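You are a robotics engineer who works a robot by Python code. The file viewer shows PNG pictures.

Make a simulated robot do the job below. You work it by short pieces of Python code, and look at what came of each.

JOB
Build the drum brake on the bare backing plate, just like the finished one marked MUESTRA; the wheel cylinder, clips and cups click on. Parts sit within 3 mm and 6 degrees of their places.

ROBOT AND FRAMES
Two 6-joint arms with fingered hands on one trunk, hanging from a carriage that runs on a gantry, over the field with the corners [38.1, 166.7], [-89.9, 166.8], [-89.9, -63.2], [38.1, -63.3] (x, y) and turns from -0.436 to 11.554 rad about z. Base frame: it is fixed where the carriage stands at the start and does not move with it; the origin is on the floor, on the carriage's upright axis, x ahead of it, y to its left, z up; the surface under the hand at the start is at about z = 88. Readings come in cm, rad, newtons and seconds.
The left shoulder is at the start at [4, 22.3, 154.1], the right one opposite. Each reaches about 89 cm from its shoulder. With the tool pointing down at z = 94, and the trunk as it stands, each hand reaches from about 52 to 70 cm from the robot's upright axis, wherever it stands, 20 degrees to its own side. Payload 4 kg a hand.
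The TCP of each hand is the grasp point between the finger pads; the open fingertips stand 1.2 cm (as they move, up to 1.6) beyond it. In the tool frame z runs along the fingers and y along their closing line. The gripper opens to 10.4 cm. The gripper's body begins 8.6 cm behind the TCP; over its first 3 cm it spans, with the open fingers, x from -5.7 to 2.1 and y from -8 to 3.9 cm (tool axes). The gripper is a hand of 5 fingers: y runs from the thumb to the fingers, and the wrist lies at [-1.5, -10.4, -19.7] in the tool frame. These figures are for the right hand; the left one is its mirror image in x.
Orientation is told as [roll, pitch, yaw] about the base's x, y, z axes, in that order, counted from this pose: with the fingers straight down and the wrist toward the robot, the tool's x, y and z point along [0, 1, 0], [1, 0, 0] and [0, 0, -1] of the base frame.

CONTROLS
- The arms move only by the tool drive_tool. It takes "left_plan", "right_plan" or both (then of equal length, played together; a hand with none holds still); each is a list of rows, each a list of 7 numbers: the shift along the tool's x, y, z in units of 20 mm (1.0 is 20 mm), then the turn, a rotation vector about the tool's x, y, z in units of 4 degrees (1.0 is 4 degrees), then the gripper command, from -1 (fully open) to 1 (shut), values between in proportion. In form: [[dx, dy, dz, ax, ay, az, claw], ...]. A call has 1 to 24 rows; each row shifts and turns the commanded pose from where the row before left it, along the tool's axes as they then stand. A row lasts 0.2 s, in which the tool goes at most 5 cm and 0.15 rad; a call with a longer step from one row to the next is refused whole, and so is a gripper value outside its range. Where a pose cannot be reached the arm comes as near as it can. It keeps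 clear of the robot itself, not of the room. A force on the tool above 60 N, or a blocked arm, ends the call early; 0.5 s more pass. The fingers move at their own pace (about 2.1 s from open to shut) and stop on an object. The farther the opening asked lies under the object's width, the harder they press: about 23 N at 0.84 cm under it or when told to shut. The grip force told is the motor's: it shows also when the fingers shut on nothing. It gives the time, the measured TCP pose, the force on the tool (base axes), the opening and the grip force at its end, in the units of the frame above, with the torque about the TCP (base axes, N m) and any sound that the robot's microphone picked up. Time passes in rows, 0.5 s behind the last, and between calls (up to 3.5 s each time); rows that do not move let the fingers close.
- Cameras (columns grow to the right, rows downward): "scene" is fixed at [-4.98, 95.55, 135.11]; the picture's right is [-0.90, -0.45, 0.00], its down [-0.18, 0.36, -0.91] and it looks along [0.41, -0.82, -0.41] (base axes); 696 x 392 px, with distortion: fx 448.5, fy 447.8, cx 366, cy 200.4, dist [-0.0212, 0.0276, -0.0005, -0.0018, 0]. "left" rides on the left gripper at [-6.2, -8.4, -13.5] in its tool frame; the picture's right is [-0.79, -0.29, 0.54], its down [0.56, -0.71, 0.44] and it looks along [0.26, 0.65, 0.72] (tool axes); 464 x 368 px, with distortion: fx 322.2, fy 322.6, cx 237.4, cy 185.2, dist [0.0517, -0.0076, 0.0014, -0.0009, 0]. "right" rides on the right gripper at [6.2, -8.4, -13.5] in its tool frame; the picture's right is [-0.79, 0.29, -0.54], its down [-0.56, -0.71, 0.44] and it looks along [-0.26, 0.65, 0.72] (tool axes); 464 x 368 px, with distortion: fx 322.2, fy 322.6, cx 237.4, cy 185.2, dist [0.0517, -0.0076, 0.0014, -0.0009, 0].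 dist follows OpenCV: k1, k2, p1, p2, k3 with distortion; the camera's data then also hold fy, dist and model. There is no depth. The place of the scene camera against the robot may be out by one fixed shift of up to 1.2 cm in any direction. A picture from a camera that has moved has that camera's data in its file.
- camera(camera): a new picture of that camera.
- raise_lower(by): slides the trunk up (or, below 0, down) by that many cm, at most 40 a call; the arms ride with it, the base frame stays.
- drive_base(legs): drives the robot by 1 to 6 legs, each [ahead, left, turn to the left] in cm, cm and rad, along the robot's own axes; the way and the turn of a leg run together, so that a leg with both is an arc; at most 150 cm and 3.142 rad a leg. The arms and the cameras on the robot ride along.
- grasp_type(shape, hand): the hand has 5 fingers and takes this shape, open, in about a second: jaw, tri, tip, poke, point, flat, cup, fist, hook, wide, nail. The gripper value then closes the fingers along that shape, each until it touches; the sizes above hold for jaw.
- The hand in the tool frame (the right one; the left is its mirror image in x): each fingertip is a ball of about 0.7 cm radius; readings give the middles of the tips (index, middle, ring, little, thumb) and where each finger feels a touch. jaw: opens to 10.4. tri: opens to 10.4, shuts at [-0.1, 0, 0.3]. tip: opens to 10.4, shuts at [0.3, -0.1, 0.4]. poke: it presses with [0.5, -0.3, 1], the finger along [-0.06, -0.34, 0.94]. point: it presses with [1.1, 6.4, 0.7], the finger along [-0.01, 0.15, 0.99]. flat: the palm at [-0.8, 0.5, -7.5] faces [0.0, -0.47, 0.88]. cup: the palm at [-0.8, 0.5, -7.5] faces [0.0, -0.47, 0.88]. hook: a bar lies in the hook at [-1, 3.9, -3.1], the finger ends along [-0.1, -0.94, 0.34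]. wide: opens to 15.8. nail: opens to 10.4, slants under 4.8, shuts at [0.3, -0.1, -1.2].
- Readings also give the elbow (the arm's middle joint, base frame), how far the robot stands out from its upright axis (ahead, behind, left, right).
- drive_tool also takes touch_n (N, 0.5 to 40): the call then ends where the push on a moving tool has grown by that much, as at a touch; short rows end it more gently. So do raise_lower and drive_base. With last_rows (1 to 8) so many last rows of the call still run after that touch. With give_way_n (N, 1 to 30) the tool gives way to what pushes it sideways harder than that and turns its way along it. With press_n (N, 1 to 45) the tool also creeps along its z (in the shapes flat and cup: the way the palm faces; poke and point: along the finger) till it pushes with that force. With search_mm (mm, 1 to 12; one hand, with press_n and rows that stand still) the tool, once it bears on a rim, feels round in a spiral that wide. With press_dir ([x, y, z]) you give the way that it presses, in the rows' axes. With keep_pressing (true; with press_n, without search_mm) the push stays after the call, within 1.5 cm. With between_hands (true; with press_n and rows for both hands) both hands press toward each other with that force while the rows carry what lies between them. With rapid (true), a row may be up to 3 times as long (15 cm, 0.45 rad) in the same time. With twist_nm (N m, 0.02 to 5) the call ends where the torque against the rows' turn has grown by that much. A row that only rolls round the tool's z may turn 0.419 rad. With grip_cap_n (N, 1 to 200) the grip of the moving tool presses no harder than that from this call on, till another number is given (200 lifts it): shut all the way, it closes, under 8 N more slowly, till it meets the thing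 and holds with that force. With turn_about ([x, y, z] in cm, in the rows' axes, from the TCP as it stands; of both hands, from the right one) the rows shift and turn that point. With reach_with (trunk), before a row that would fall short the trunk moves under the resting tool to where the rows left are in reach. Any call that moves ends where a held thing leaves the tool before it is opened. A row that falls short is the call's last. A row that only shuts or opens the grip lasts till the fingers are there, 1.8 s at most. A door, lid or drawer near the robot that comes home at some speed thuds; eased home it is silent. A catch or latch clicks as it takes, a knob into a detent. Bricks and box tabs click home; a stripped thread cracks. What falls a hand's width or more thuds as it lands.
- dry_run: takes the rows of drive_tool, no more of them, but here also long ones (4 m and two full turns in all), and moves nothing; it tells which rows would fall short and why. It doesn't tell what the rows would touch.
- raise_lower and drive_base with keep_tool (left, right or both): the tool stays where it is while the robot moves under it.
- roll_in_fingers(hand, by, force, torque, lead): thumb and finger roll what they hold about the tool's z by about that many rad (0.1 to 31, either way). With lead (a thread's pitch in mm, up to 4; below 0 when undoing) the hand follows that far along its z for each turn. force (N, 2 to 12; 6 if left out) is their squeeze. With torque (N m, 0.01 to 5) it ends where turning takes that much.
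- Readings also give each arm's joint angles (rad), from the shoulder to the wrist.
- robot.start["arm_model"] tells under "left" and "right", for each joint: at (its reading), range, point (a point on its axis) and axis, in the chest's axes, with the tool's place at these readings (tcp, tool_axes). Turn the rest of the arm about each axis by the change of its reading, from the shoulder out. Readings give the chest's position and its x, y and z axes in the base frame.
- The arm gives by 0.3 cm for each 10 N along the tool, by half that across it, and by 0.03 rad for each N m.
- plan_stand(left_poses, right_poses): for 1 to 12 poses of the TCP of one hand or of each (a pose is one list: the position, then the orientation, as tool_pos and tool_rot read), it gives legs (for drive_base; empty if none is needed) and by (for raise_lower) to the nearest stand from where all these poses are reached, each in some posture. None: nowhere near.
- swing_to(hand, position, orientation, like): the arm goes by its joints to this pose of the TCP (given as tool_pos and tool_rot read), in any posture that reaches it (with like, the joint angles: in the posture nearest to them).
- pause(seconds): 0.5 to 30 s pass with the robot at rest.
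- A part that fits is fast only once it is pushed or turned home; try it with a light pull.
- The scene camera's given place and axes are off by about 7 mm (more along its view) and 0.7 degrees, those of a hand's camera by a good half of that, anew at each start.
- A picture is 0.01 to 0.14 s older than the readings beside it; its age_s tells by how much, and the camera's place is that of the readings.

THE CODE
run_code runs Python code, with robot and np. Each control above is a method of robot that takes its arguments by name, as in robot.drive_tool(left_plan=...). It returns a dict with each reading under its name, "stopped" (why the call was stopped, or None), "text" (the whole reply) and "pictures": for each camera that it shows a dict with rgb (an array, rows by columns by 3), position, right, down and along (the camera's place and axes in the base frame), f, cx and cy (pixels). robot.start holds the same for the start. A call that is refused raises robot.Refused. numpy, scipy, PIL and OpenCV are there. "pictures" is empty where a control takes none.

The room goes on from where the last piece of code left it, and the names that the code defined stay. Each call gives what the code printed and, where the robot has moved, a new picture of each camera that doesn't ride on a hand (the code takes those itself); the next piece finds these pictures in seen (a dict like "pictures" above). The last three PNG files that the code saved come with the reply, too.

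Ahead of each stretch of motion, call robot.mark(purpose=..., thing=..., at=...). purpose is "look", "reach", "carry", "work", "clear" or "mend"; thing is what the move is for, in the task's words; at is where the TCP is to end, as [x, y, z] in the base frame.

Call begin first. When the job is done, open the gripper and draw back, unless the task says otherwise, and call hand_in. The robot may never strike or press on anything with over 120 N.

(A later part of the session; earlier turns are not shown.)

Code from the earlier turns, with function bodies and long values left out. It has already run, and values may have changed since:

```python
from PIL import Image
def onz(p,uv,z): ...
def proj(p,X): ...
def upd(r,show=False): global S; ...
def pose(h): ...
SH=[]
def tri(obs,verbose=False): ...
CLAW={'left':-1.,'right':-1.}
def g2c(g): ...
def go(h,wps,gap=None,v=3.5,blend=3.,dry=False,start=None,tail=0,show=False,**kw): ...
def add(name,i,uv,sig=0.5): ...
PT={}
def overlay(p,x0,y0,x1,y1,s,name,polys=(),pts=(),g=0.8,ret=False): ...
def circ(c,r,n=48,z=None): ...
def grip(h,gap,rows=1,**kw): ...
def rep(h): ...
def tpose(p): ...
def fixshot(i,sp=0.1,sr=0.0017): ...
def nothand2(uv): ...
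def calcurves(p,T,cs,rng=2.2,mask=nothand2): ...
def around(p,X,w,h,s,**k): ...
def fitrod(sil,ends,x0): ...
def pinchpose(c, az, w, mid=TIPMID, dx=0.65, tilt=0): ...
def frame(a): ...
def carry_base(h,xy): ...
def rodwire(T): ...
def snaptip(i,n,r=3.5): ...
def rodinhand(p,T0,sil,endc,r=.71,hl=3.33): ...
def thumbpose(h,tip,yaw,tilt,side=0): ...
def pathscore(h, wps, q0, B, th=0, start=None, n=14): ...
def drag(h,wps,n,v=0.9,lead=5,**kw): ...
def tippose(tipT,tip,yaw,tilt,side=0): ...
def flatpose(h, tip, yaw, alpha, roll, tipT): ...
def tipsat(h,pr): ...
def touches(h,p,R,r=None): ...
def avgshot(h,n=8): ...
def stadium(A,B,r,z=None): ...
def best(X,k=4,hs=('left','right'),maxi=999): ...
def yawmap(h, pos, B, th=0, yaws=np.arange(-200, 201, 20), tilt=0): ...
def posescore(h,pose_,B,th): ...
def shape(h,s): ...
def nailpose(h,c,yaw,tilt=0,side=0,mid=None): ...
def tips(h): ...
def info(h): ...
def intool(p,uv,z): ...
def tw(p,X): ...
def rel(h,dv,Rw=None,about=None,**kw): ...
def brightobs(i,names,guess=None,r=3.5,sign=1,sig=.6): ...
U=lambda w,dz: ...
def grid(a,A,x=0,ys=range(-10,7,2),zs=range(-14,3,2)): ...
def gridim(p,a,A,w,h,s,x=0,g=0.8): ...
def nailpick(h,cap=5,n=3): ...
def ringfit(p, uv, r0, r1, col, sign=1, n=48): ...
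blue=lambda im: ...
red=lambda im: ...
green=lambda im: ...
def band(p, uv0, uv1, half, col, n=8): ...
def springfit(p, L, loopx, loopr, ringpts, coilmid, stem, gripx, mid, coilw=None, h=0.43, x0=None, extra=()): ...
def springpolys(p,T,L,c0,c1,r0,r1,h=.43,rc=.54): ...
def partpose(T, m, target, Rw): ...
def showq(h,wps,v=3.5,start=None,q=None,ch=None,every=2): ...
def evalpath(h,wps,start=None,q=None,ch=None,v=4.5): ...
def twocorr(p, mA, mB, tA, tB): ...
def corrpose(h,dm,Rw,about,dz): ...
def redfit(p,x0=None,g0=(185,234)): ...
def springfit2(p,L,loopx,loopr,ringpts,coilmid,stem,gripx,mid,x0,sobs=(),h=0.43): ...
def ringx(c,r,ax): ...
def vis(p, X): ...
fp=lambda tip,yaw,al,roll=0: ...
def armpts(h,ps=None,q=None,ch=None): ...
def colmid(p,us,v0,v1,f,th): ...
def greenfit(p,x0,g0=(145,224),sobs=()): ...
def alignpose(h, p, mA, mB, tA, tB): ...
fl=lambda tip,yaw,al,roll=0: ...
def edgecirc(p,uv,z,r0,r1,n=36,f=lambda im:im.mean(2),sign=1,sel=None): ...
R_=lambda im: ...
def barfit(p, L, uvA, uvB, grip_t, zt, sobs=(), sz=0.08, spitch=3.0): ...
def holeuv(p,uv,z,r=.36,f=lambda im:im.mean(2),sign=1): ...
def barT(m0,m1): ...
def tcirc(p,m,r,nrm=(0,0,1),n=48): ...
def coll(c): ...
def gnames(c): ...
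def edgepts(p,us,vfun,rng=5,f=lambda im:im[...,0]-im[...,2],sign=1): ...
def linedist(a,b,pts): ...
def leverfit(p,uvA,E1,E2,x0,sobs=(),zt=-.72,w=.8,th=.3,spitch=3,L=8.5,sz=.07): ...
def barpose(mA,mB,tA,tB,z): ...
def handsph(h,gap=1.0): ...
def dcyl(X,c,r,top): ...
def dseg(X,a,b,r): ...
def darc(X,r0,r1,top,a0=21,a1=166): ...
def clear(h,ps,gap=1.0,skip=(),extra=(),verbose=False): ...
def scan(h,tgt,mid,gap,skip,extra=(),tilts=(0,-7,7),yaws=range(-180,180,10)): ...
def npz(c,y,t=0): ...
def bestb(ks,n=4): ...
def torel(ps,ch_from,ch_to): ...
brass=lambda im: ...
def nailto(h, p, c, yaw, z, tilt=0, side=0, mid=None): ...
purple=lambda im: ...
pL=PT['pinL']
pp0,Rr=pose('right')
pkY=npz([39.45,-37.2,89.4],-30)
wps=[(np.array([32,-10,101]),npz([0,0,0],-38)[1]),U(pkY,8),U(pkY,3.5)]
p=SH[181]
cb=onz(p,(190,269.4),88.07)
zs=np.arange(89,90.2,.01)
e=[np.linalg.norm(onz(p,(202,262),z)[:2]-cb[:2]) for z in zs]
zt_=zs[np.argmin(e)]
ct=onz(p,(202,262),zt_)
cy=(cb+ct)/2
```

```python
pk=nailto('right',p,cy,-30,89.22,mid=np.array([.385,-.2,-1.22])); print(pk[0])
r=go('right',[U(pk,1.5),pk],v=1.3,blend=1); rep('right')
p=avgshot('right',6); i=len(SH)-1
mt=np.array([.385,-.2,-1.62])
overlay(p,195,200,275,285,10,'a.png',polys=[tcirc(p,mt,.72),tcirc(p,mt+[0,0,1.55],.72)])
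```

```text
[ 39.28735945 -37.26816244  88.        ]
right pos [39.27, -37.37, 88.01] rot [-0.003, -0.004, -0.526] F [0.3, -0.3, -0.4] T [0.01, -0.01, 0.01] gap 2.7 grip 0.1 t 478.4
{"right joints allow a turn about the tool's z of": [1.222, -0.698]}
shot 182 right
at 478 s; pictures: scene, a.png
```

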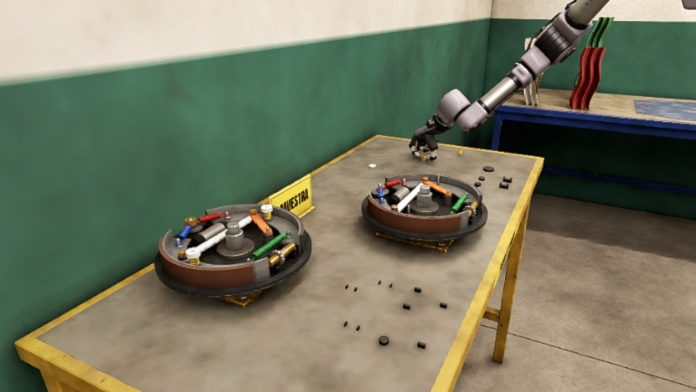

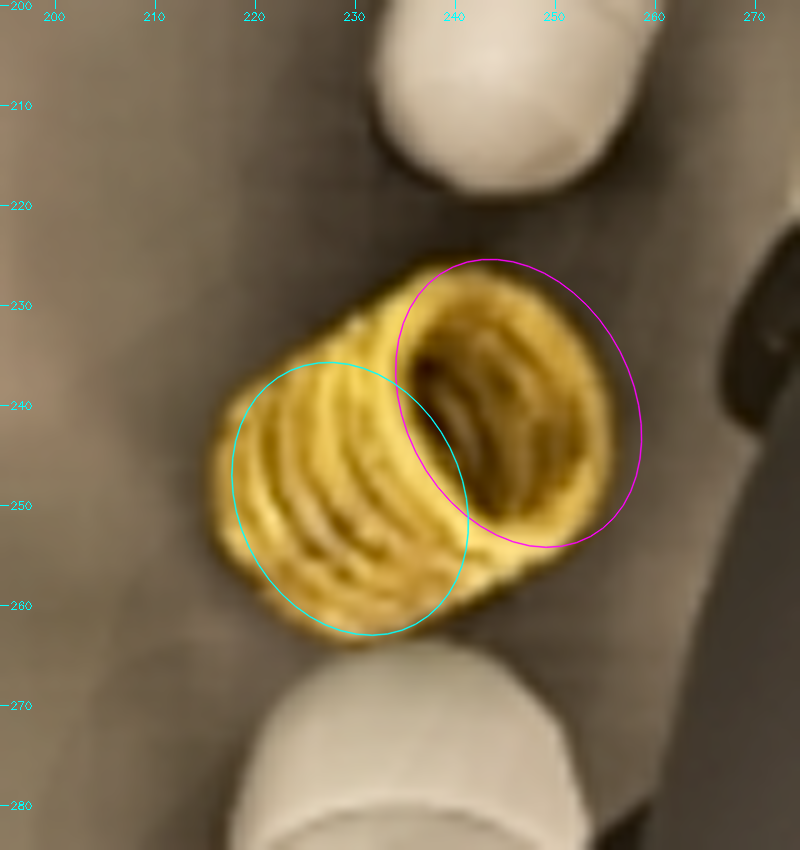

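```python
CLAW['right']=1.
upd(robot.drive_tool(right_plan=[[0.035,0,0.03,0,0,0,g2c(2.0)]]+[[0,0,0,0,0,0,1.]]*3,grip_cap_n=5)); info('right')
robot.mark(purpose="carry", thing="yellow spring", at=[23.0,18.1,96.2])
pp0,Rr=pose('right')
go('right',[(pp0+[0,0,3.2],Rr)],v=0.9); info('right')
p=avgshot('right',8); i=len(SH)-1
overlay(p,195,200,275,285,10,'a.png',polys=[tcirc(p,mt,.72),tcirc(p,mt+[0,0,1.55],.72)])
```

```text
right pos [39.32, -37.38, 87.99] rot [-0.003, -0.004, -0.526] F [-0.8, -0.6, -0.6] T [-0.01, 0.01, 0.0] gap 0.98 grip 4.6 t 480.8
{'left_mean force': [-0.11, 0.35, -0.09], 'right_mean force': [-0.27, -0.05, 0.18], 'right_touch': [[0.5, 0.58, -1.05], None, None, None, [0.13, -0.8, -1.37]], "right joints allow a turn about the tool's z of": [1.222, -0.698]}
idx [ 40.6 -37.3  89.2] thumb [ 38.06 -36.6   89.49] tool [0.71, 1.07, -1.21] [0.04, -1.48, -1.51]
touch [[40.07, -37.23, 89.04], None, None, None, [38.69, -36.86, 89.36]]
right pos [39.29, -37.4, 91.27] rot [0.003, 0.003, -0.526] F [-0.1, -0.6, -0.4] T [-0.04, 0.01, 0.01] gap 0.98 grip 5.3 t 482.5
{'right_touch': [[0.43, 0.63, -1.1], None, None, None, [0.1, -0.77, -1.28]], "right joints allow a turn about the tool's z of": [1.396, -0.873]}
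idx [ 40.57 -37.33  92.48] thumb [ 38.08 -36.72  92.55] tool [0.71, 1.07, -1.21] [-0.01, -1.39, -1.28]
touch [[40.05, -37.35, 92.37], None, None, None, [38.68, -36.93, 92.55]]
shot 183 right
at 482 s; pictures: scene, a.png
```

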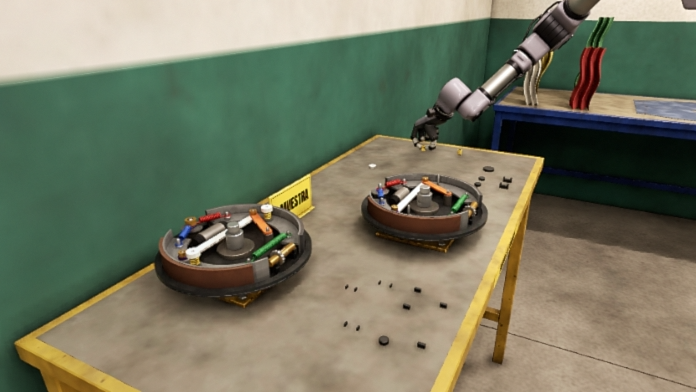

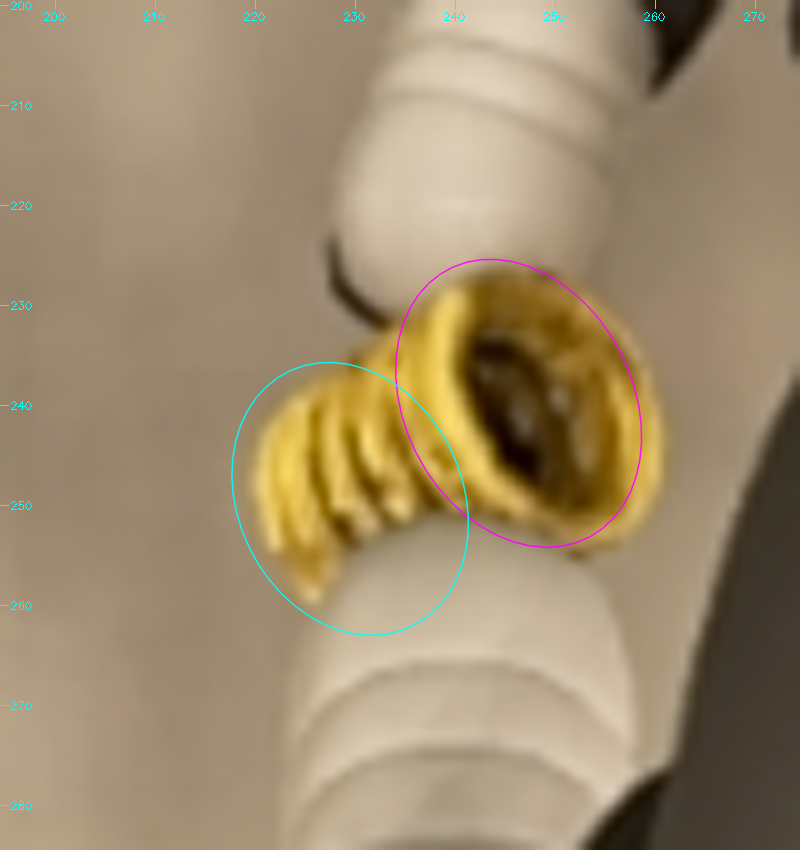

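```python
for z in (-1.65,-1.8,-1.95): print(intool(p,(248.7,240.7),z),intool(p,(232,250.3),z+1.55))
m=intool(p,(248.7,240.7),-1.75); mbot=intool(p,(232,250.3),-.2)
for t in (0,-3):
    print(t,[(y,round(float(c_[0]),2),c_[1]) for y in range(-75,40,5) for c_ in [clear('right',nailpose('right',np.r_[PT['pinL'][:2],96.3],y,tilt=t,mid=mbot),1.8,['pinL'])] if c_[0]>-.05])
hov=nailpose('right',PT['pinL']+[0,0,1.0],-44,tilt=-3,mid=mbot); print(hov[0])
wps=[(np.array([37.0,-24.0,100]),npz([0,0,0],-33)[1]),(hov[0]+[1.5,-5,2.0],hov[1]),U(hov,1.0),hov]
print(evalpath('right',wps))
r=go('right',wps,v=3.5,blend=2.5); info('right')
p=avgshot('right',8); i=len(SH)-1
print(tw(p,mbot),p['rp']-p['tp'])
overlay(p,170,185,275,290,8,'b.png',polys=[tcirc(p,m,.72),tcirc(p,mbot,.72),circ(pL,.23),circ(pL,.23,z=95.55),circ(pL,1.1,z=95.55)],pts=[PT['sL2']])
```

```text
[ 0.27104855 -0.21162632 -1.65      ] [ 0.25299007 -0.20719459 -0.1       ]
[ 0.34556959 -0.31581656 -1.8       ] [ 0.3192275  -0.29957393 -0.25      ]
[ 0.42009063 -0.42000681 -1.95      ] [ 0.38546492 -0.39195328 -0.4       ]
0 [(-40, -0.04, 'rim'), (5, -0.02, 'sL'), (10, -0.0, 'rim')]
-3 [(-60, -0.03, 'rim'), (-55, 0.01, 'rim'), (-50, 0.05, 'rim'), (-45, 0.07, 'rim')]
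[23.02523303 18.11859586 98.85605332]
(np.float64(0.25975095311241414), array([ 0.6749626 , -0.14119403,  0.        ,  0.71048837, -0.67278738, -1.59291488,  1.93044045]), np.float64(0.17289329145606913))
right pos [23.04, 18.14, 98.61] rot [0.002, 0.049, -0.762] F [-0.1, 0.0, -0.2] T [0.0, -0.01, -0.01] gap 0.97 grip 4.6 t 487.0
{'right_touch': [[0.33, 0.56, -0.84], None, None, None, [0.13, -0.91, -1.32]], "right joints allow a turn about the tool's z of": [0.349, -3.316]}
idx [24.34 17.87 99.77] thumb [21.91 19.19 99.92] tool [0.71, 1.07, -1.21] [-0.02, -1.6, -1.23]
touch [[23.7, 17.96, 99.42], None, None, None, [22.52, 18.81, 99.97]]
shot 184 right
[23.06010197 18.66058173 98.87450252] [-0.00242955 -0.1273713  -0.05092931]
at 487 s; pictures: scene, b.png
```

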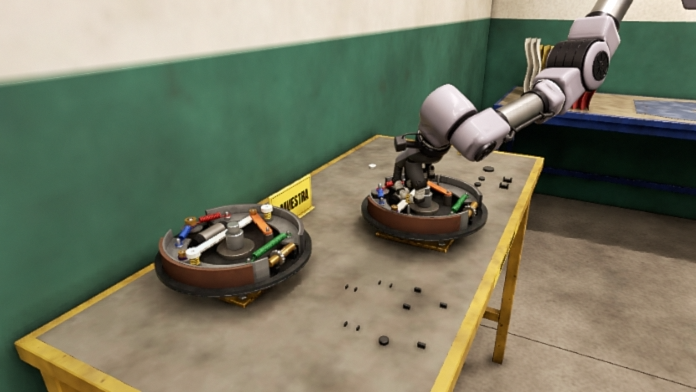

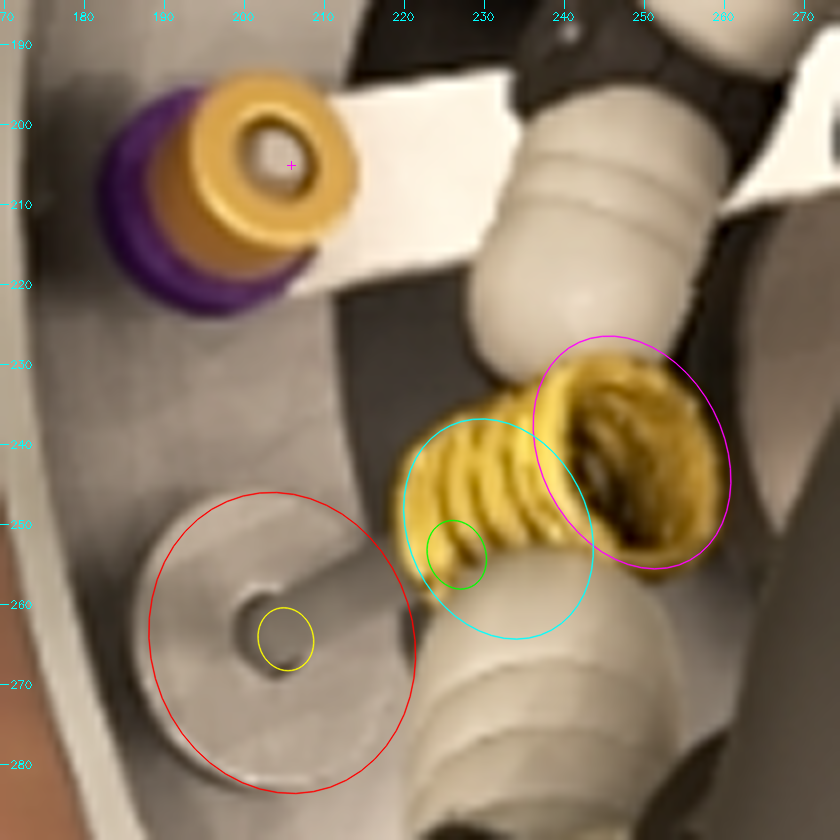

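```python
PT['pinLw']=np.r_[PT['pinL'][:2],95.55]
add('sL2',184,(204.2,204.2),.4); add('pinLw',184,(203.9,263.3),.6); fixshot(184,sp=.12); p=SH[184]
m=intool(p,(248.2,242.5),-1.75); mbot=intool(p,(230.9,249.4),-.2); hb=tw(p,mbot); print(tw(p,m),hb)
dv=np.r_[PT['pinL'][:2]-hb[:2],0]; print(dv)
pp0,Rr=pose('right')
r=go('right',[(pp0+dv+[0,0,-.35],Rr),(pp0+dv+[0,0,97.4-hb[2]],Rr)],v=0.35,blend=.2,touch_n=2.5); info('right')
p=avgshot('right',8); i=len(SH)-1
overlay(p,170,185,275,290,8,'b.png',polys=[tcirc(p,m,.72),tcirc(p,mbot,.72),circ(pL,.23),circ(pL,.23,z=95.55),circ(pL,1.1,z=95.55)],pts=[PT['sL2']])
print(tw(p,mbot))
```

```text
DP [-0.08 -0.07  0.02] [ 0.   -0.   -0.01] [ 0.4  0.  -0.5  0.2]
[ 22.96375455  18.62699123 100.45074901] [23.03851725 18.63547612 98.89658821]
[ 0.00758207 -0.12394579  0.        ]
right pos [23.2, 18.09, 97.21] rot [0.003, 0.049, -0.762] F [0.1, 0.6, 0.2] T [0.0, 0.04, 0.0] gap 1.09 grip 4.9 t 488.8
{'right_touch': [[0.49, 0.57, -1.04], None, None, None, [0.13, -0.89, -1.32]], "right joints allow a turn about the tool's z of": [0.175, -3.316]}
idx [24.5  17.82 98.37] thumb [22.18 19.13 98.57] tool [0.71, 1.07, -1.21] [0.05, -1.52, -1.29]
touch [[23.98, 18.01, 98.22], None, None, None, [22.69, 18.75, 98.57]]
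shot 185 right
[23.11793849 18.58864388 97.34658461]
at 489 s; pictures: scene, b.png
```

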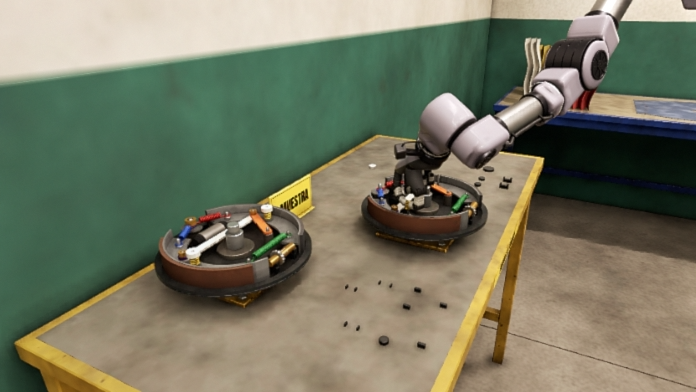

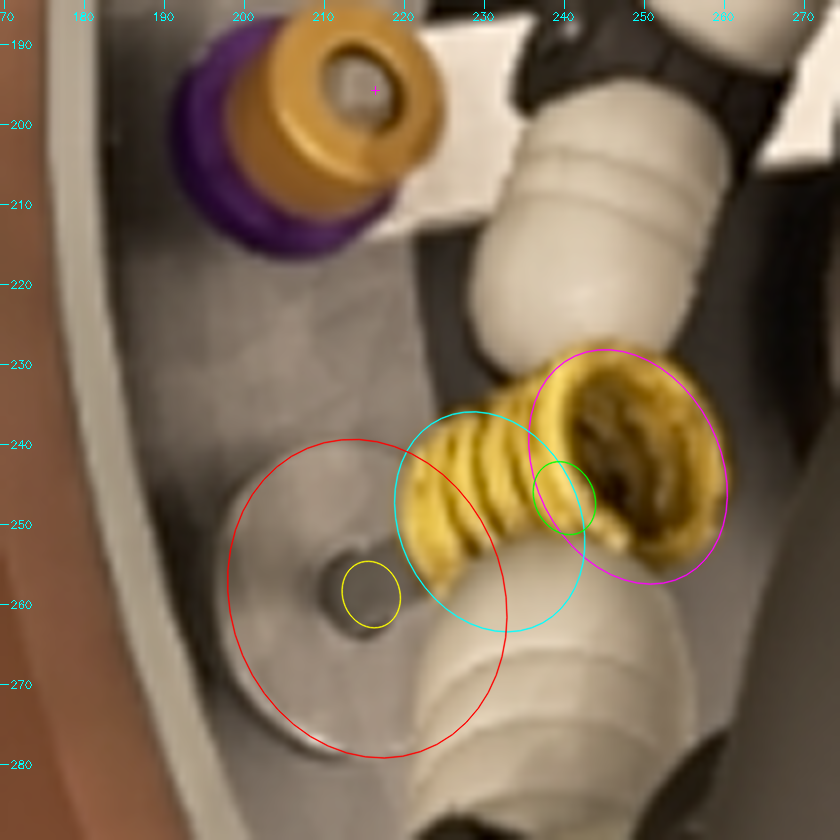

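```python
r=rel('right',[0,0,-1.35],v=.4,touch_n=2.5); info('right')
robot.mark(purpose="clear", thing="yellow spring", at=[24.5,16.0,100.8])
grip('right',1.9); rep('right')
pp0,Rr=pose('right')
r=go('right',[(pp0+[0,0,3.2],Rr),(pp0+[1.2,-1.5,5.0],Rr)],v=1.8,blend=1.5); rep('right')
p=avgshot('right',6); i=len(SH)-1
overlay(p,120,200,240,340,6,'a.png',polys=[circ(np.r_[pL[:2],95.55],1.1),circ(np.r_[pL[:2],95.55],.72),circ(np.r_[pL[:2],97.1],.72)],pts=[PT['pinL'],PT['sL2']])
```

```text
STOPPED: stopped in row 6 (right hand): the force on the tool changed by as much as was asked; the commanded pose now lies on the row's line, as far along as the tool got
right pos [23.07, 18.08, 95.9] rot [0.001, 0.052, -0.762] F [-0.6, 0.4, 0.4] T [-0.02, 0.04, 0.0] gap 1.09 grip 5.4 t 490.8
{'right_touch': [[0.37, 0.48, -0.98], None, None, None, [0.07, -1.19, -1.3]], "right joints allow a turn about the tool's z of": [0.175, -3.142], 'stopped in row 6 (right hand)': "the force on the tool changed by as much as was asked; the commanded pose now lies on the row's line, as far along as the tool got"}
idx [24.31 17.77 97.09] thumb [22.05 19.12 97.27] tool [0.63, 1.05, -1.25] [0.05, -1.52, -1.29]
touch [[23.71, 17.98, 96.85], None, None, None, [22.31, 18.9, 97.26]]
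right pos [23.13, 18.04, 95.82] rot [0.002, 0.052, -0.762] F [0.0, -2.5, 2.2] T [0.08, 0.04, 0.05] gap 1.9 grip 0.2 t 492.0
{'left_mean force': [0.09, 0.12, 0.38], 'right_mean force': [0.11, -0.78, 0.77], 'right_touch': [None, None, None, None, [0.08, -3.25, -1.07]], "right joints allow a turn about the tool's z of": [0.175, -3.142]}
right pos [24.2, 16.6, 100.68] rot [0.002, 0.052, -0.762] F [-0.9, 0.0, 0.5] T [-0.02, 0.05, -0.04] gap 1.9 grip 0.0 t 493.7
{"right joints allow a turn about the tool's z of": [0.524, -3.491]}
shot 186 right
at 494 s; pictures: scene, a.png
```

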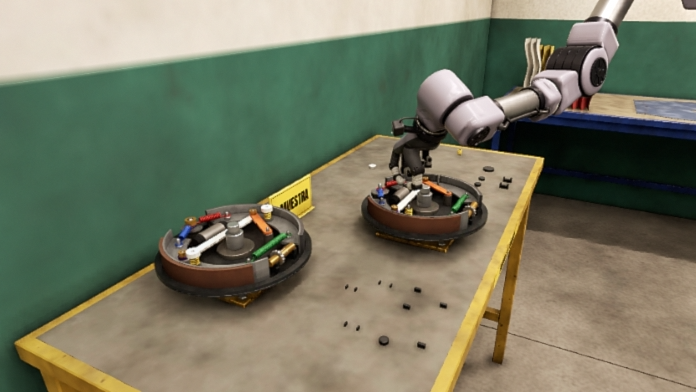

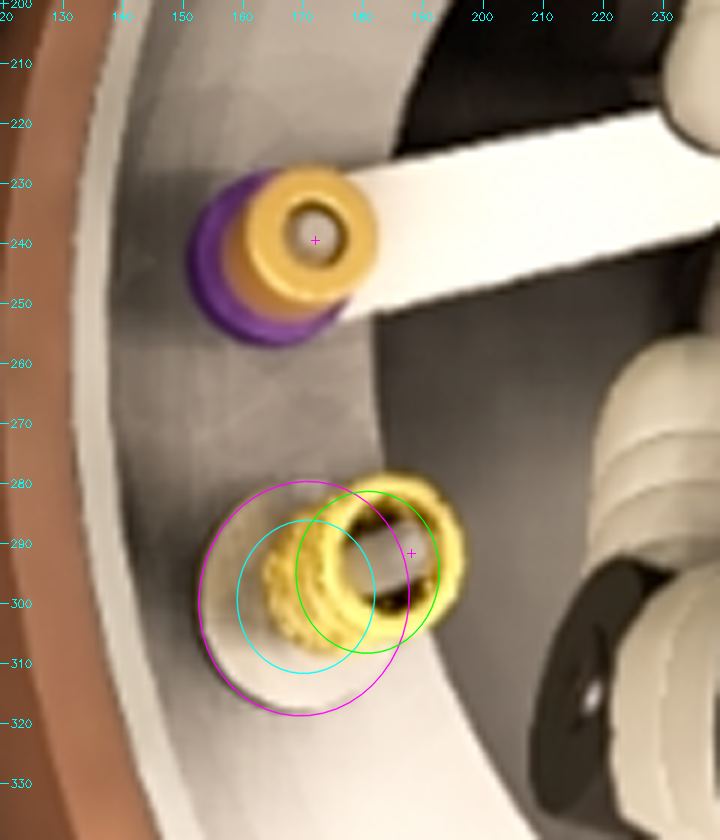

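```python
q=avgshot('scene',16)
ims=[overlay(q,392,190,428,222,16,'',ret=True),overlay(q,392,190,428,222,16,'',polys=[circ(np.r_[pL[:2],97.1],.72)],pts=[PT['pinL'],PT['sL2']],ret=True)]
Image.fromarray(np.hstack(ims)).save('a.png')
overlay(q,176,238,212,270,16,'b.png',pts=[PT['pinL']+[48.0-23.07,41.75-8.8,0]])
print(proj(q,PT['pinL']),proj(q,np.r_[pL[:2],97.1]))
```

```text
shot 187 scene
[408.08442909 204.60296634] [407.88467897 208.94384434]
at 494 s; pictures: a.png, b.png
```

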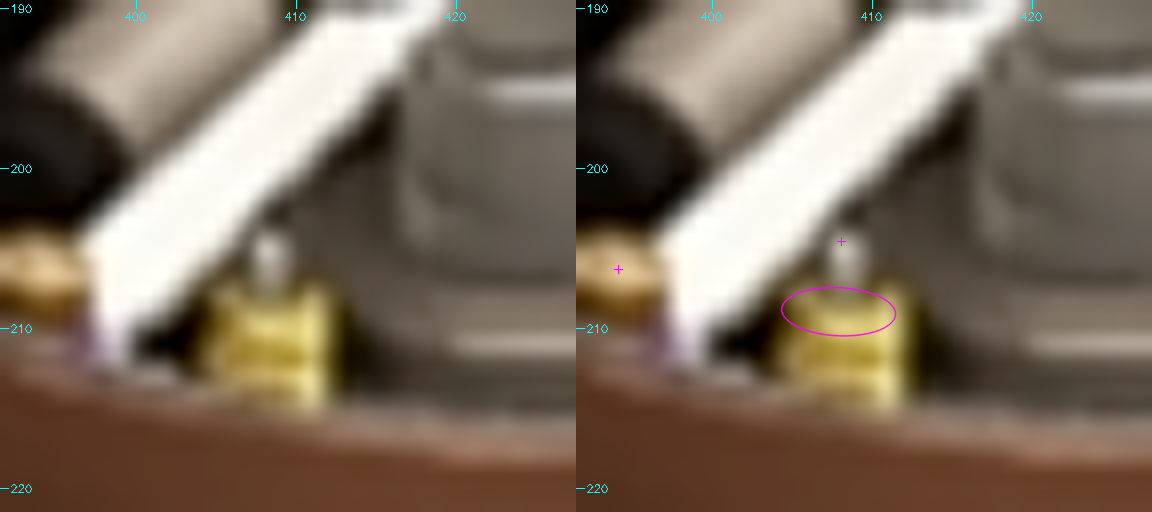

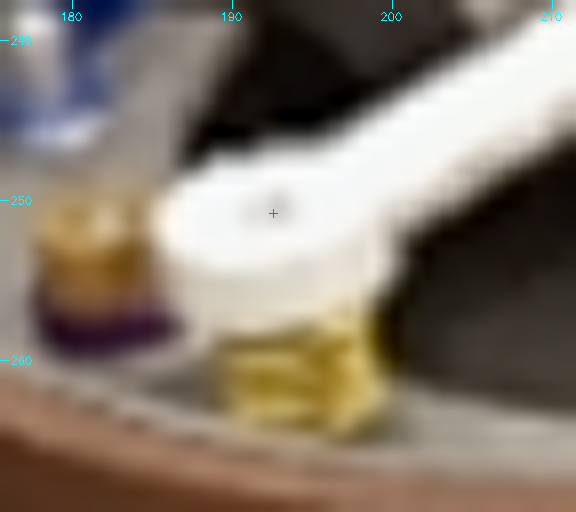

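```python
p=SH[186]
add('sL2',186,(172.0,238.0),.4); add('pinL',186,(187.8,290.6),.8); fixshot(186,sp=.12)
yel=lambda im:im[...,1]-im[...,2]
for z in (97.1,97.2,97.3,97.5):
    X=onz(p,(184.8,292.3),z); print(z,X.round(2),(X-pL)[:2].round(2),proj(q,X).round(1)+[.45,.35])
overlay(p,145,265,205,325,14,'a.png',polys=[circ(onz(p,(184.8,292.3),97.15),.72),circ(onz(p,(184.8,292.3),97.15),.72,z=95.57),circ(np.r_[pL[:2],95.55],1.1),circ(pL,.2)])
```

```text
DP [-0.07 -0.02 -0.07] [0.   0.01 0.  ] [ 0.2 -0.4 -0.1  0.3]
97.1 [23.02 18.27 97.1 ] [-0.03 -0.24] [408.85 208.85]
97.2 [23.02 18.31 97.2 ] [-0.03 -0.2 ] [408.85 208.55]
97.3 [23.02 18.36 97.3 ] [-0.03 -0.15] [408.75 208.15]
97.5 [23.01 18.45 97.5 ] [-0.03 -0.06] [408.65 207.45]
at 494 s; pictures: a.png
```

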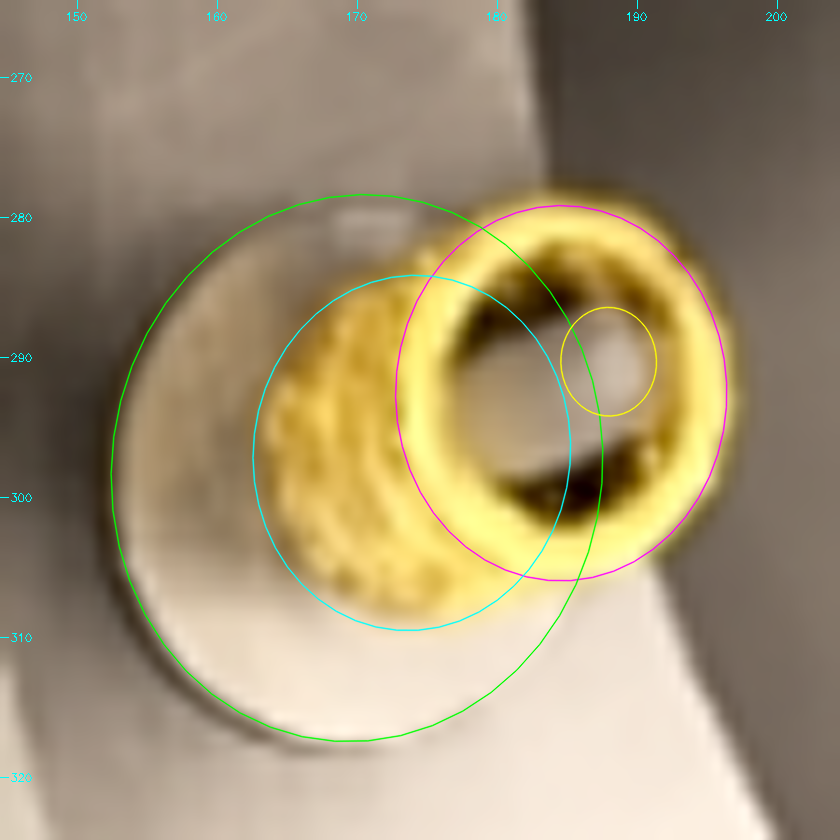

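```python
robot.mark(purpose="mend", thing="yellow spring", at=[23.0,18.1,96.15])
cs=np.array([23.03,18.27,97.2])
pk=nailto('right',p,cs,-44,97.37,tilt=-3,mid=np.array([.385,-.22,-1.22])); print(pk[0],clear('right',pk,2.2,['pinL']))
r=go('right',[U(pk,2.6),pk],gap=2.2,v=1.3,blend=1); rep('right')
p=avgshot('right',6); i=len(SH)-1
mt=np.array([.385,-.22,-1.05])
overlay(p,170,170,275,290,8,'b.png',polys=[tcirc(p,mt,.72),circ(pL,.23),circ(pL,1.1,z=95.55)],pts=[PT['sL2']])
```

```text
[22.94785654 17.89802109 96.14015806] (np.float64(0.15134786793530375), 'rim')
right pos [23.04, 17.8, 96.18] rot [0.002, 0.047, -0.77] F [-0.1, 0.0, -0.2] T [0.02, -0.02, -0.02] gap 2.03 grip 0.0 t 495.4
{"right joints allow a turn about the tool's z of": [0.175, -3.142]}
shot 188 right
at 495 s; pictures: scene, b.png
```

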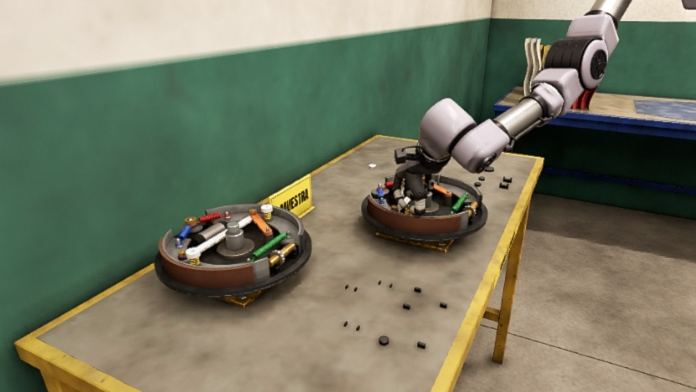

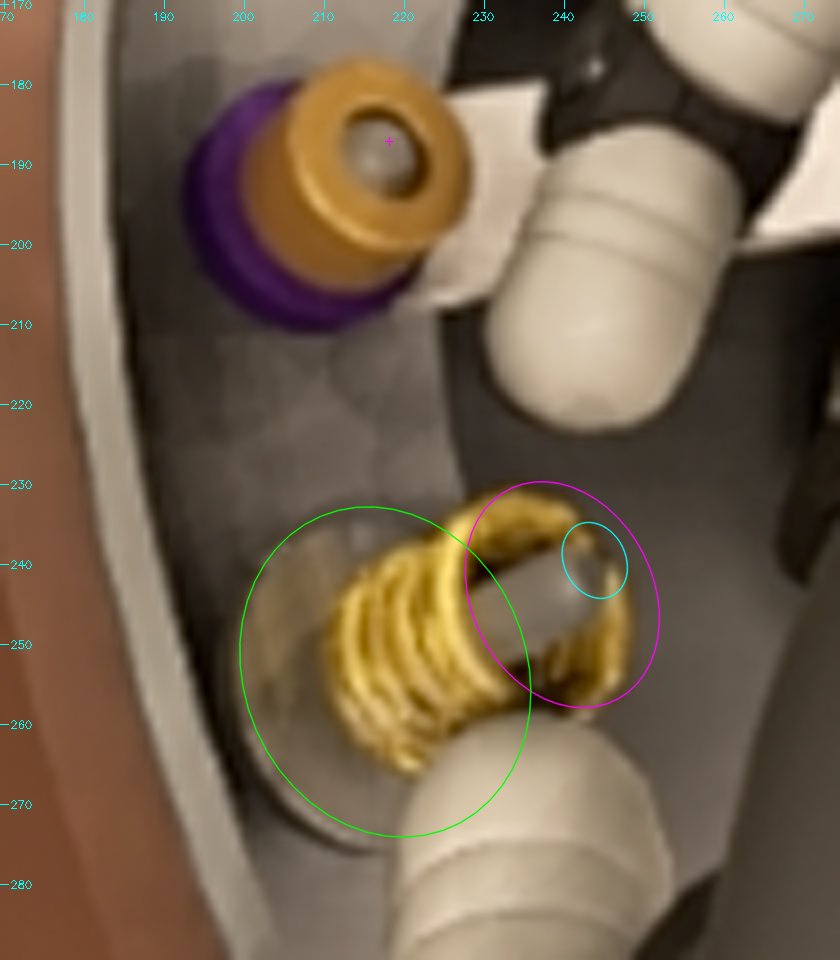

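```python
add('sL2',188,(217.3,188.6),.4); add('pinL',188,(243.2,240.6),.6); fixshot(188,sp=.12); p=SH[188]
print(tri([(SH[186],np.array([184.8,292.3])),(p,np.array([236.7,245.]))]), onz(p,(236.7,245),97.15),onz(p,(222,253),95.57), intool(p,(236.7,245),-.9), tpose(p)[0])
CLAW['right']=1.
upd(robot.drive_tool(right_plan=[[0.03,0,0.05,0,0,0,g2c(1.7)]]+[[0,0,0,0,0,0,1.]]*2,grip_cap_n=3)); info('right')
p=avgshot('right',8); i=len(SH)-1
overlay(p,170,170,275,290,8,'b.png',polys=[circ(np.r_[pL[:2],97.15],.72),circ(pL,.23),circ(pL,1.1,z=95.55),circ(pL,.72,z=95.57)],pts=[PT['sL2']])
```

```text
DP [ 0.05 -0.04  0.05] [-0.   -0.01 -0.01] [-0.3  0.5  0.3 -0.4]
(array([23.02825341, 18.34369036, 97.25054047]), array([-0.14520844, -0.17057854,  0.12900992,  0.14934197])) [23.04830838 18.27604037 97.15      ] [23.03539695 18.22969421 95.57      ] [ 0.45995912 -0.29983989 -0.9       ] [22.90651176 17.81652715 96.30024253]
right pos [23.01, 17.9, 96.18] rot [0.002, 0.047, -0.77] F [-0.4, 0.1, 2.2] T [-0.01, 0.0, -0.03] gap 0.99 grip 3.0 t 497.4
{'left_mean force': [0.24, 0.06, -0.03], 'right_mean force': [-0.04, 0.28, 0.94], 'right_touch': [[0.59, 0.51, -1.09], None, None, None, [0.1, -0.93, -1.0]], "right joints allow a turn about the tool's z of": [0.175, -3.142]}
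idx [24.23 17.68 97.4 ] thumb [22.08 18.82 97.53] tool [0.69, 0.97, -1.27] [0.02, -1.37, -1.29]
touch [[23.82, 17.93, 97.25], None, None, None, [22.45, 18.58, 97.22]]
shot 189 right
at 497 s; pictures: scene, b.png
```

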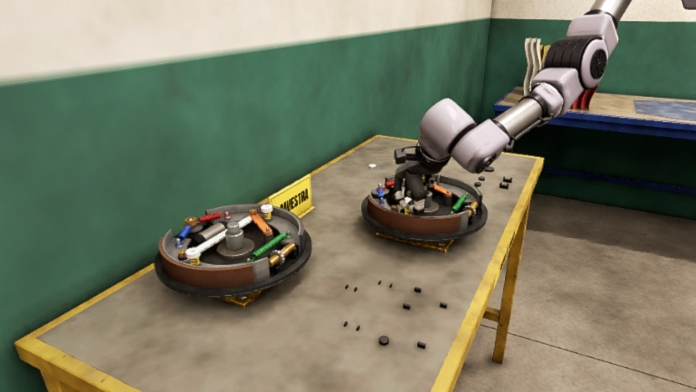

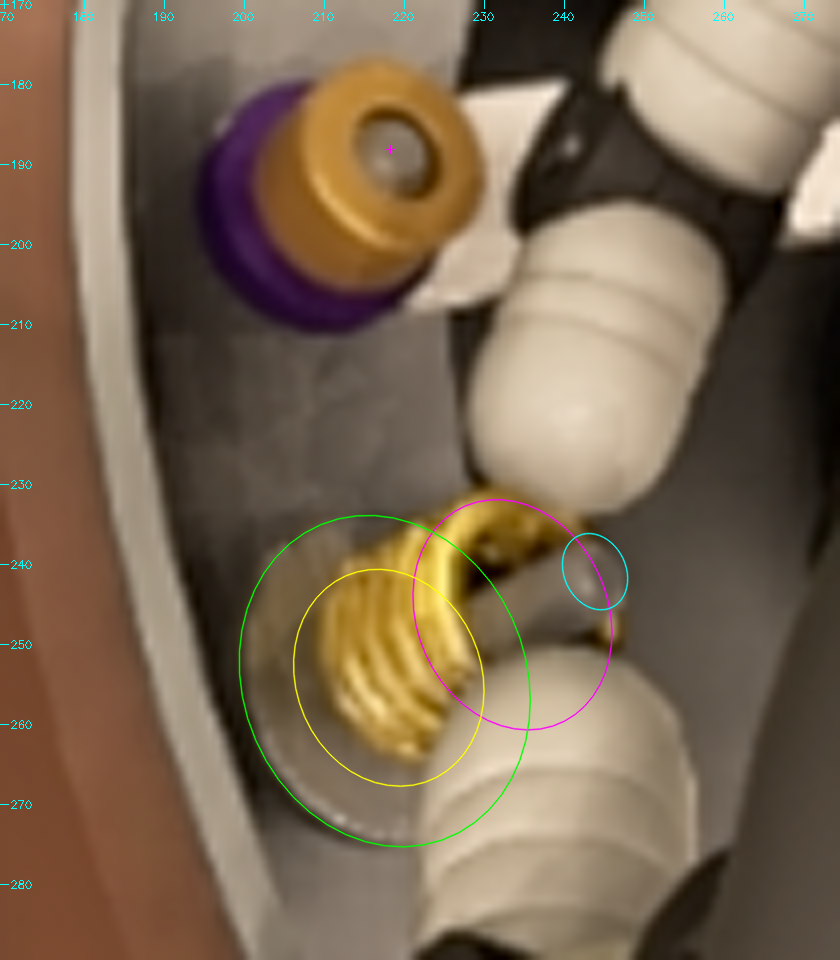

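```python
add('sL2',189,(218.8,188.6),.4); add('pinL',189,(244.3,241),.7); fixshot(189,sp=.12); p=SH[189]
b_=onz(p,(221,251.5),95.57); t_=onz(p,(235,244.5),97.2); print(b_-pL,t_-pL)
dv=np.r_[pL[:2]-(b_[:2]+t_[:2])/2,0]; print(dv)
pp0,Rr=pose('right')
r=go('right',[(pp0+[0,0,.2],Rr),(pp0+dv+[0,0,.2],Rr),(pp0+dv+[0,0,.03],Rr)],v=.2,blend=.05); info('right')
p=avgshot('right',8); i=len(SH)-1
overlay(p,170,170,275,290,8,'b.png',polys=[circ(np.r_[pL[:2],97.2],.72),circ(pL,.23),circ(pL,1.1,z=95.55),circ(pL,.72,z=95.57)],pts=[PT['sL2']])
```

```text
DP [0.02 0.04 0.02] [-0. -0.  0.] [ 0.1  0.2 -0.  -0.1]
[ 0.10033864 -0.183915   -2.49984613] [ 0.06800951 -0.04190063 -0.86984613]
[-0.08417408  0.11290781  0.        ]
right pos [22.99, 17.99, 96.18] rot [0.002, 0.047, -0.77] F [0.6, -1.4, 2.2] T [0.01, 0.0, -0.04] gap 0.97 grip 2.9 t 498.2
{'right_touch': [[0.38, 0.52, -0.72], None, None, None, [0.11, -0.93, -0.82]], "right joints allow a turn about the tool's z of": [0.175, -3.142]}
idx [24.21 17.77 97.4 ] thumb [22.06 18.91 97.53] tool [0.69, 0.97, -1.27] [0.02, -1.37, -1.29]
touch [[23.65, 17.88, 96.88], None, None, None, [22.43, 18.69, 97.04]]
shot 190 right
at 498 s; pictures: scene, b.png
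```

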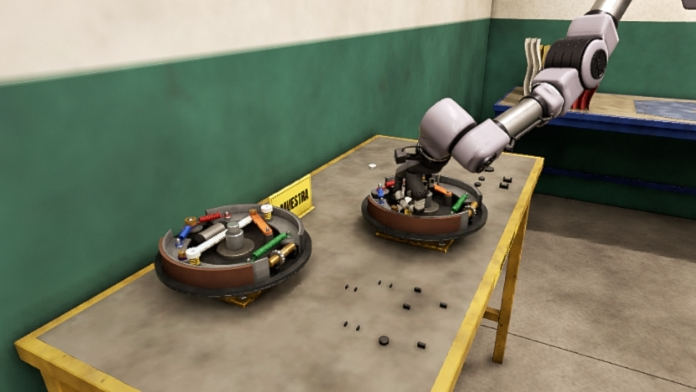

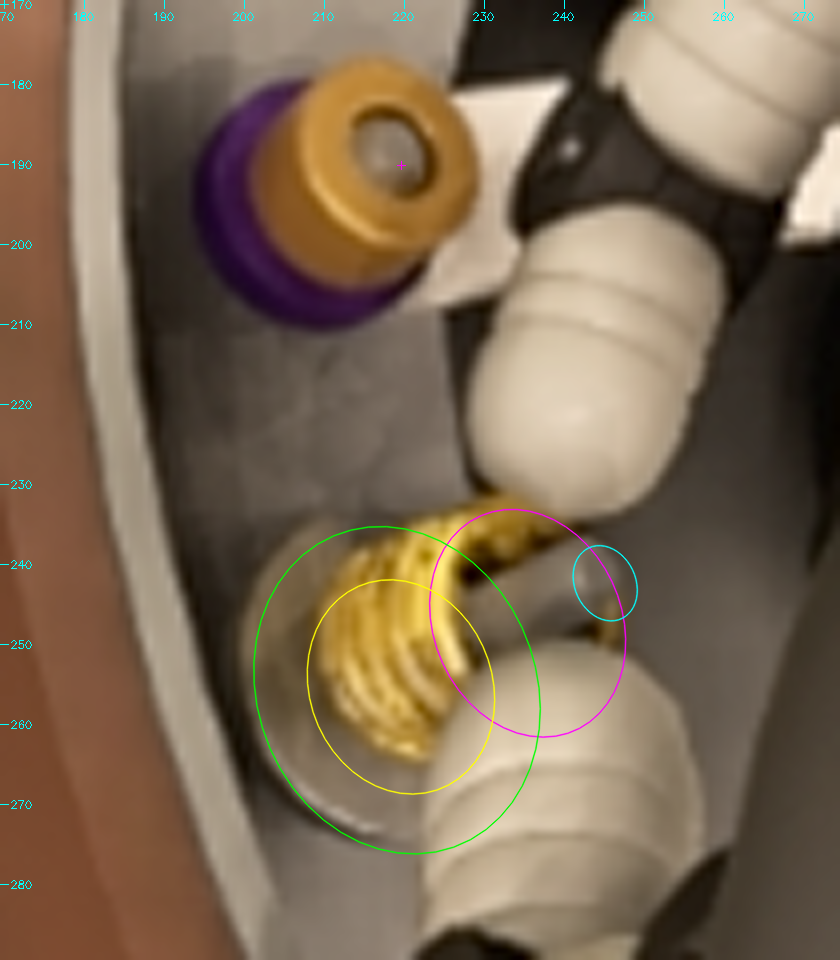

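```python
r=rel('right',[-0.05,0.1,.5],v=.3); info('right')
p=avgshot('right',8); i=len(SH)-1
overlay(p,170,170,275,290,8,'b.png',polys=[circ(np.r_[pL[:2],97.6],.72),circ(pL,.23),circ(pL,1.1,z=95.55),circ(pL,.72,z=96.0)],pts=[PT['sL2']])
```

```text
right pos [22.85, 18.0, 96.64] rot [0.002, 0.047, -0.77] F [-0.7, -0.1, -0.7] T [0.0, 0.02, 0.01] gap 0.93 grip 3.2 t 499.4
{'right_touch': [[0.45, 0.5, -0.68], None, None, None, [0.1, -0.88, -0.56]], "right joints allow a turn about the tool's z of": [0.175, -3.142]}
idx [24.07 17.78 97.86] thumb [21.92 18.92 97.99] tool [0.69, 0.97, -1.27] [0.02, -1.37, -1.29]
touch [[23.54, 17.95, 97.3], None, None, None, [22.31, 18.66, 97.24]]
shot 191 right
at 499 s; pictures: scene, b.png
```

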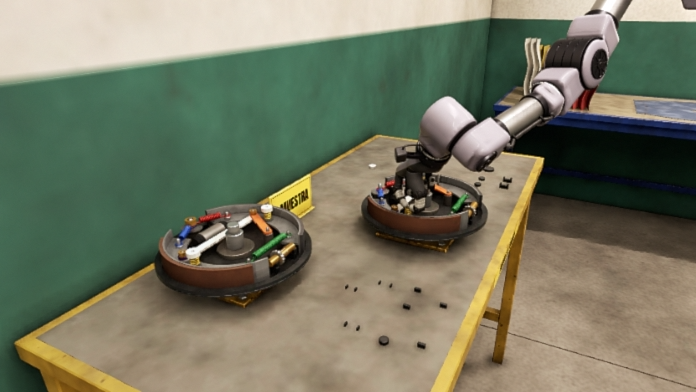

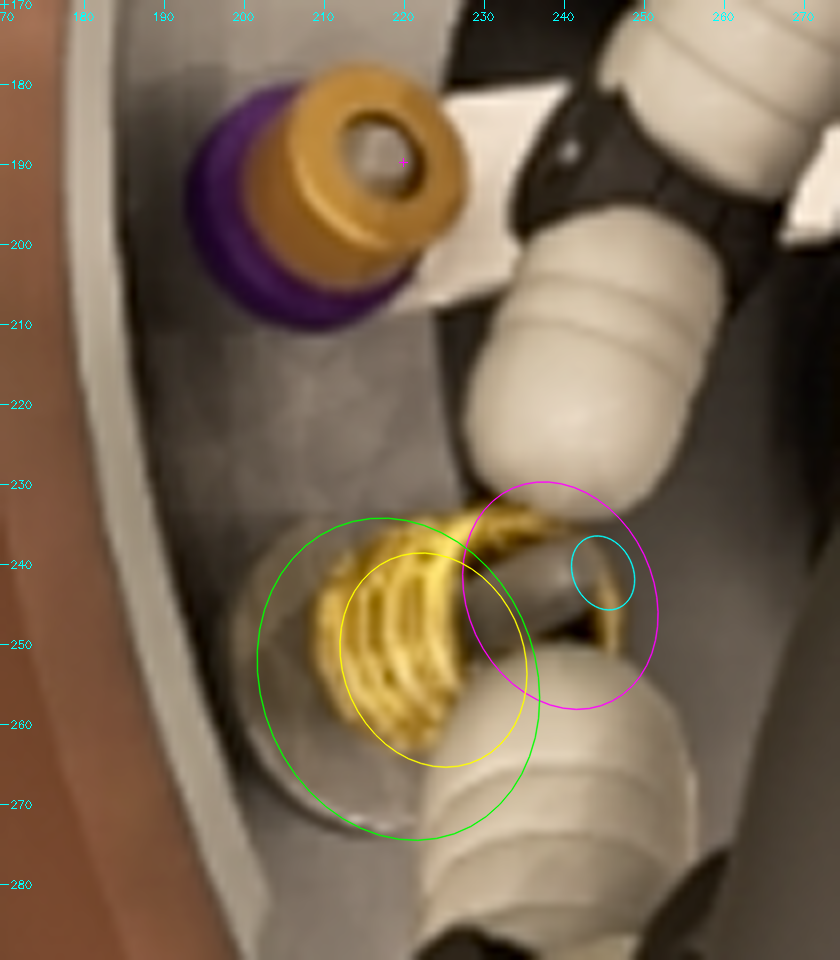

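```python
add('sL2',191,(217.2,189.3),.4); add('pinL',191,(241.8,241.3),.7); fixshot(191,sp=.15); p=SH[191]
for zb in (95.6,95.75,95.9):
    b_=onz(p,(220.5,250),zb); t_=onz(p,(234.8,246.2),zb+1.6); print(zb,(b_-pL)[:2].round(2),(t_-pL)[:2].round(2),intool(p,(234.8,246.2),-.8).round(2),tw(p,intool(p,(234.8,246.2),-.8)).round(2))
q=avgshot('scene',12); overlay(q,385,185,431,222,16,'a.png',polys=[circ(np.r_[pL[:2],97.1],.72)],pts=[PT['pinL'],PT['sL2']])
b_=onz(p,(220.5,250),95.8); t_=onz(p,(234.8,246.2),97.35)
overlay(p,190,215,260,285,12,'b.png',polys=[circ(t_,.72),circ(pL,.23),circ(pL,1.1,z=95.55),circ(b_,.72)],pts=[PT['sL2']])
```

```text
DP [-0.05 -0.15  0.02] [0.   0.01 0.  ] [ 0.1 -0.6 -0.   0.4]
95.6 [ 0.13 -0.25] [-0.06 -0.11] [ 0.49 -0.35 -0.8 ] [22.96 18.59 97.47]
95.75 [ 0.12 -0.16] [-0.07 -0.01] [ 0.49 -0.35 -0.8 ] [22.96 18.59 97.47]
95.9 [ 0.1  -0.06] [-0.09  0.1 ] [ 0.49 -0.35 -0.8 ] [22.96 18.59 97.47]
shot 192 scene
at 499 s; pictures: a.png, b.png
```

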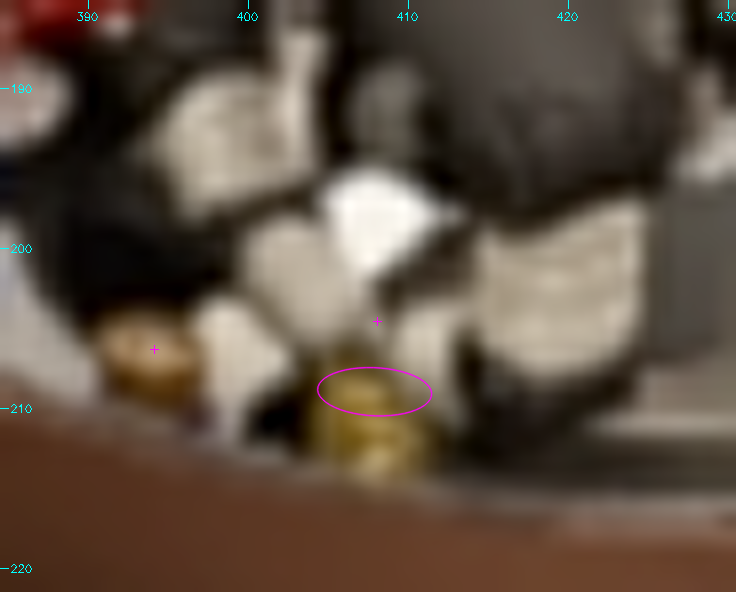

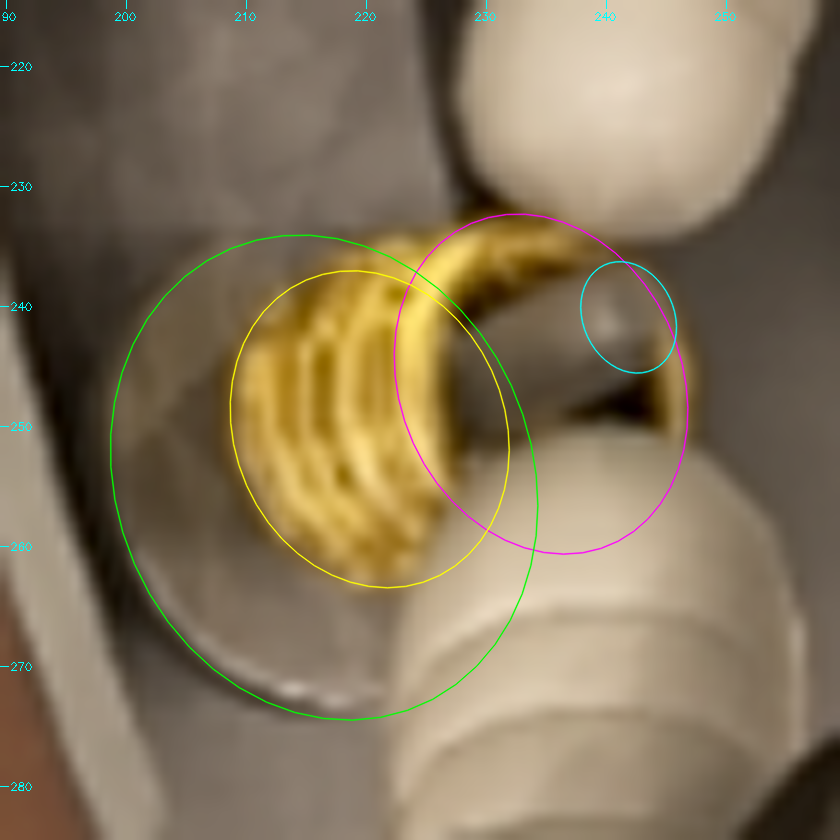

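```python
pp0,Rr=pose('right'); dv=np.array([-0.11,0.12,0])
r=go('right',[(pp0+dv,Rr),(pp0+dv+[0,0,-.38],Rr)],v=.2,blend=.05); info('right')
robot.mark(purpose="clear", thing="yellow spring", at=[24.5,16.0,100.8])
grip('right',1.9); rep('right')
p=avgshot('right',8); i=len(SH)-1
overlay(p,170,170,275,290,8,'b.png',polys=[circ(np.r_[pL[:2],97.2],.72),circ(pL,.23),circ(pL,1.1,z=95.55),circ(pL,.72,z=95.57)],pts=[PT['sL2']])
```

```text
right pos [22.91, 18.24, 96.26] rot [0.002, 0.047, -0.77] F [-0.1, 0.1, 1.8] T [-0.01, 0.01, 0.0] gap 0.95 grip 3.2 t 500.5
{'right_touch': [[0.39, 0.48, -0.7], None, None, None, [0.14, -0.84, -0.68]], "right joints allow a turn about the tool's z of": [0.175, -3.142]}
idx [24.13 18.02 97.48] thumb [21.98 19.16 97.61] tool [0.69, 0.97, -1.27] [0.02, -1.37, -1.29]
touch [[23.55, 18.16, 96.94], None, None, None, [22.43, 18.9, 96.98]]
right pos [22.76, 18.12, 96.26] rot [0.002, 0.047, -0.77] F [-0.3, 0.4, 0.1] T [0.05, 0.02, -0.02] gap 1.86 grip 0.1 t 501.8
{'left_mean force': [-0.18, -0.11, 0.35], 'right_mean force': [-0.11, -0.23, 0.59], "right joints allow a turn about the tool's z of": [0.175, -3.142]}
shot 193 right
at 502 s; pictures: scene, b.png
```

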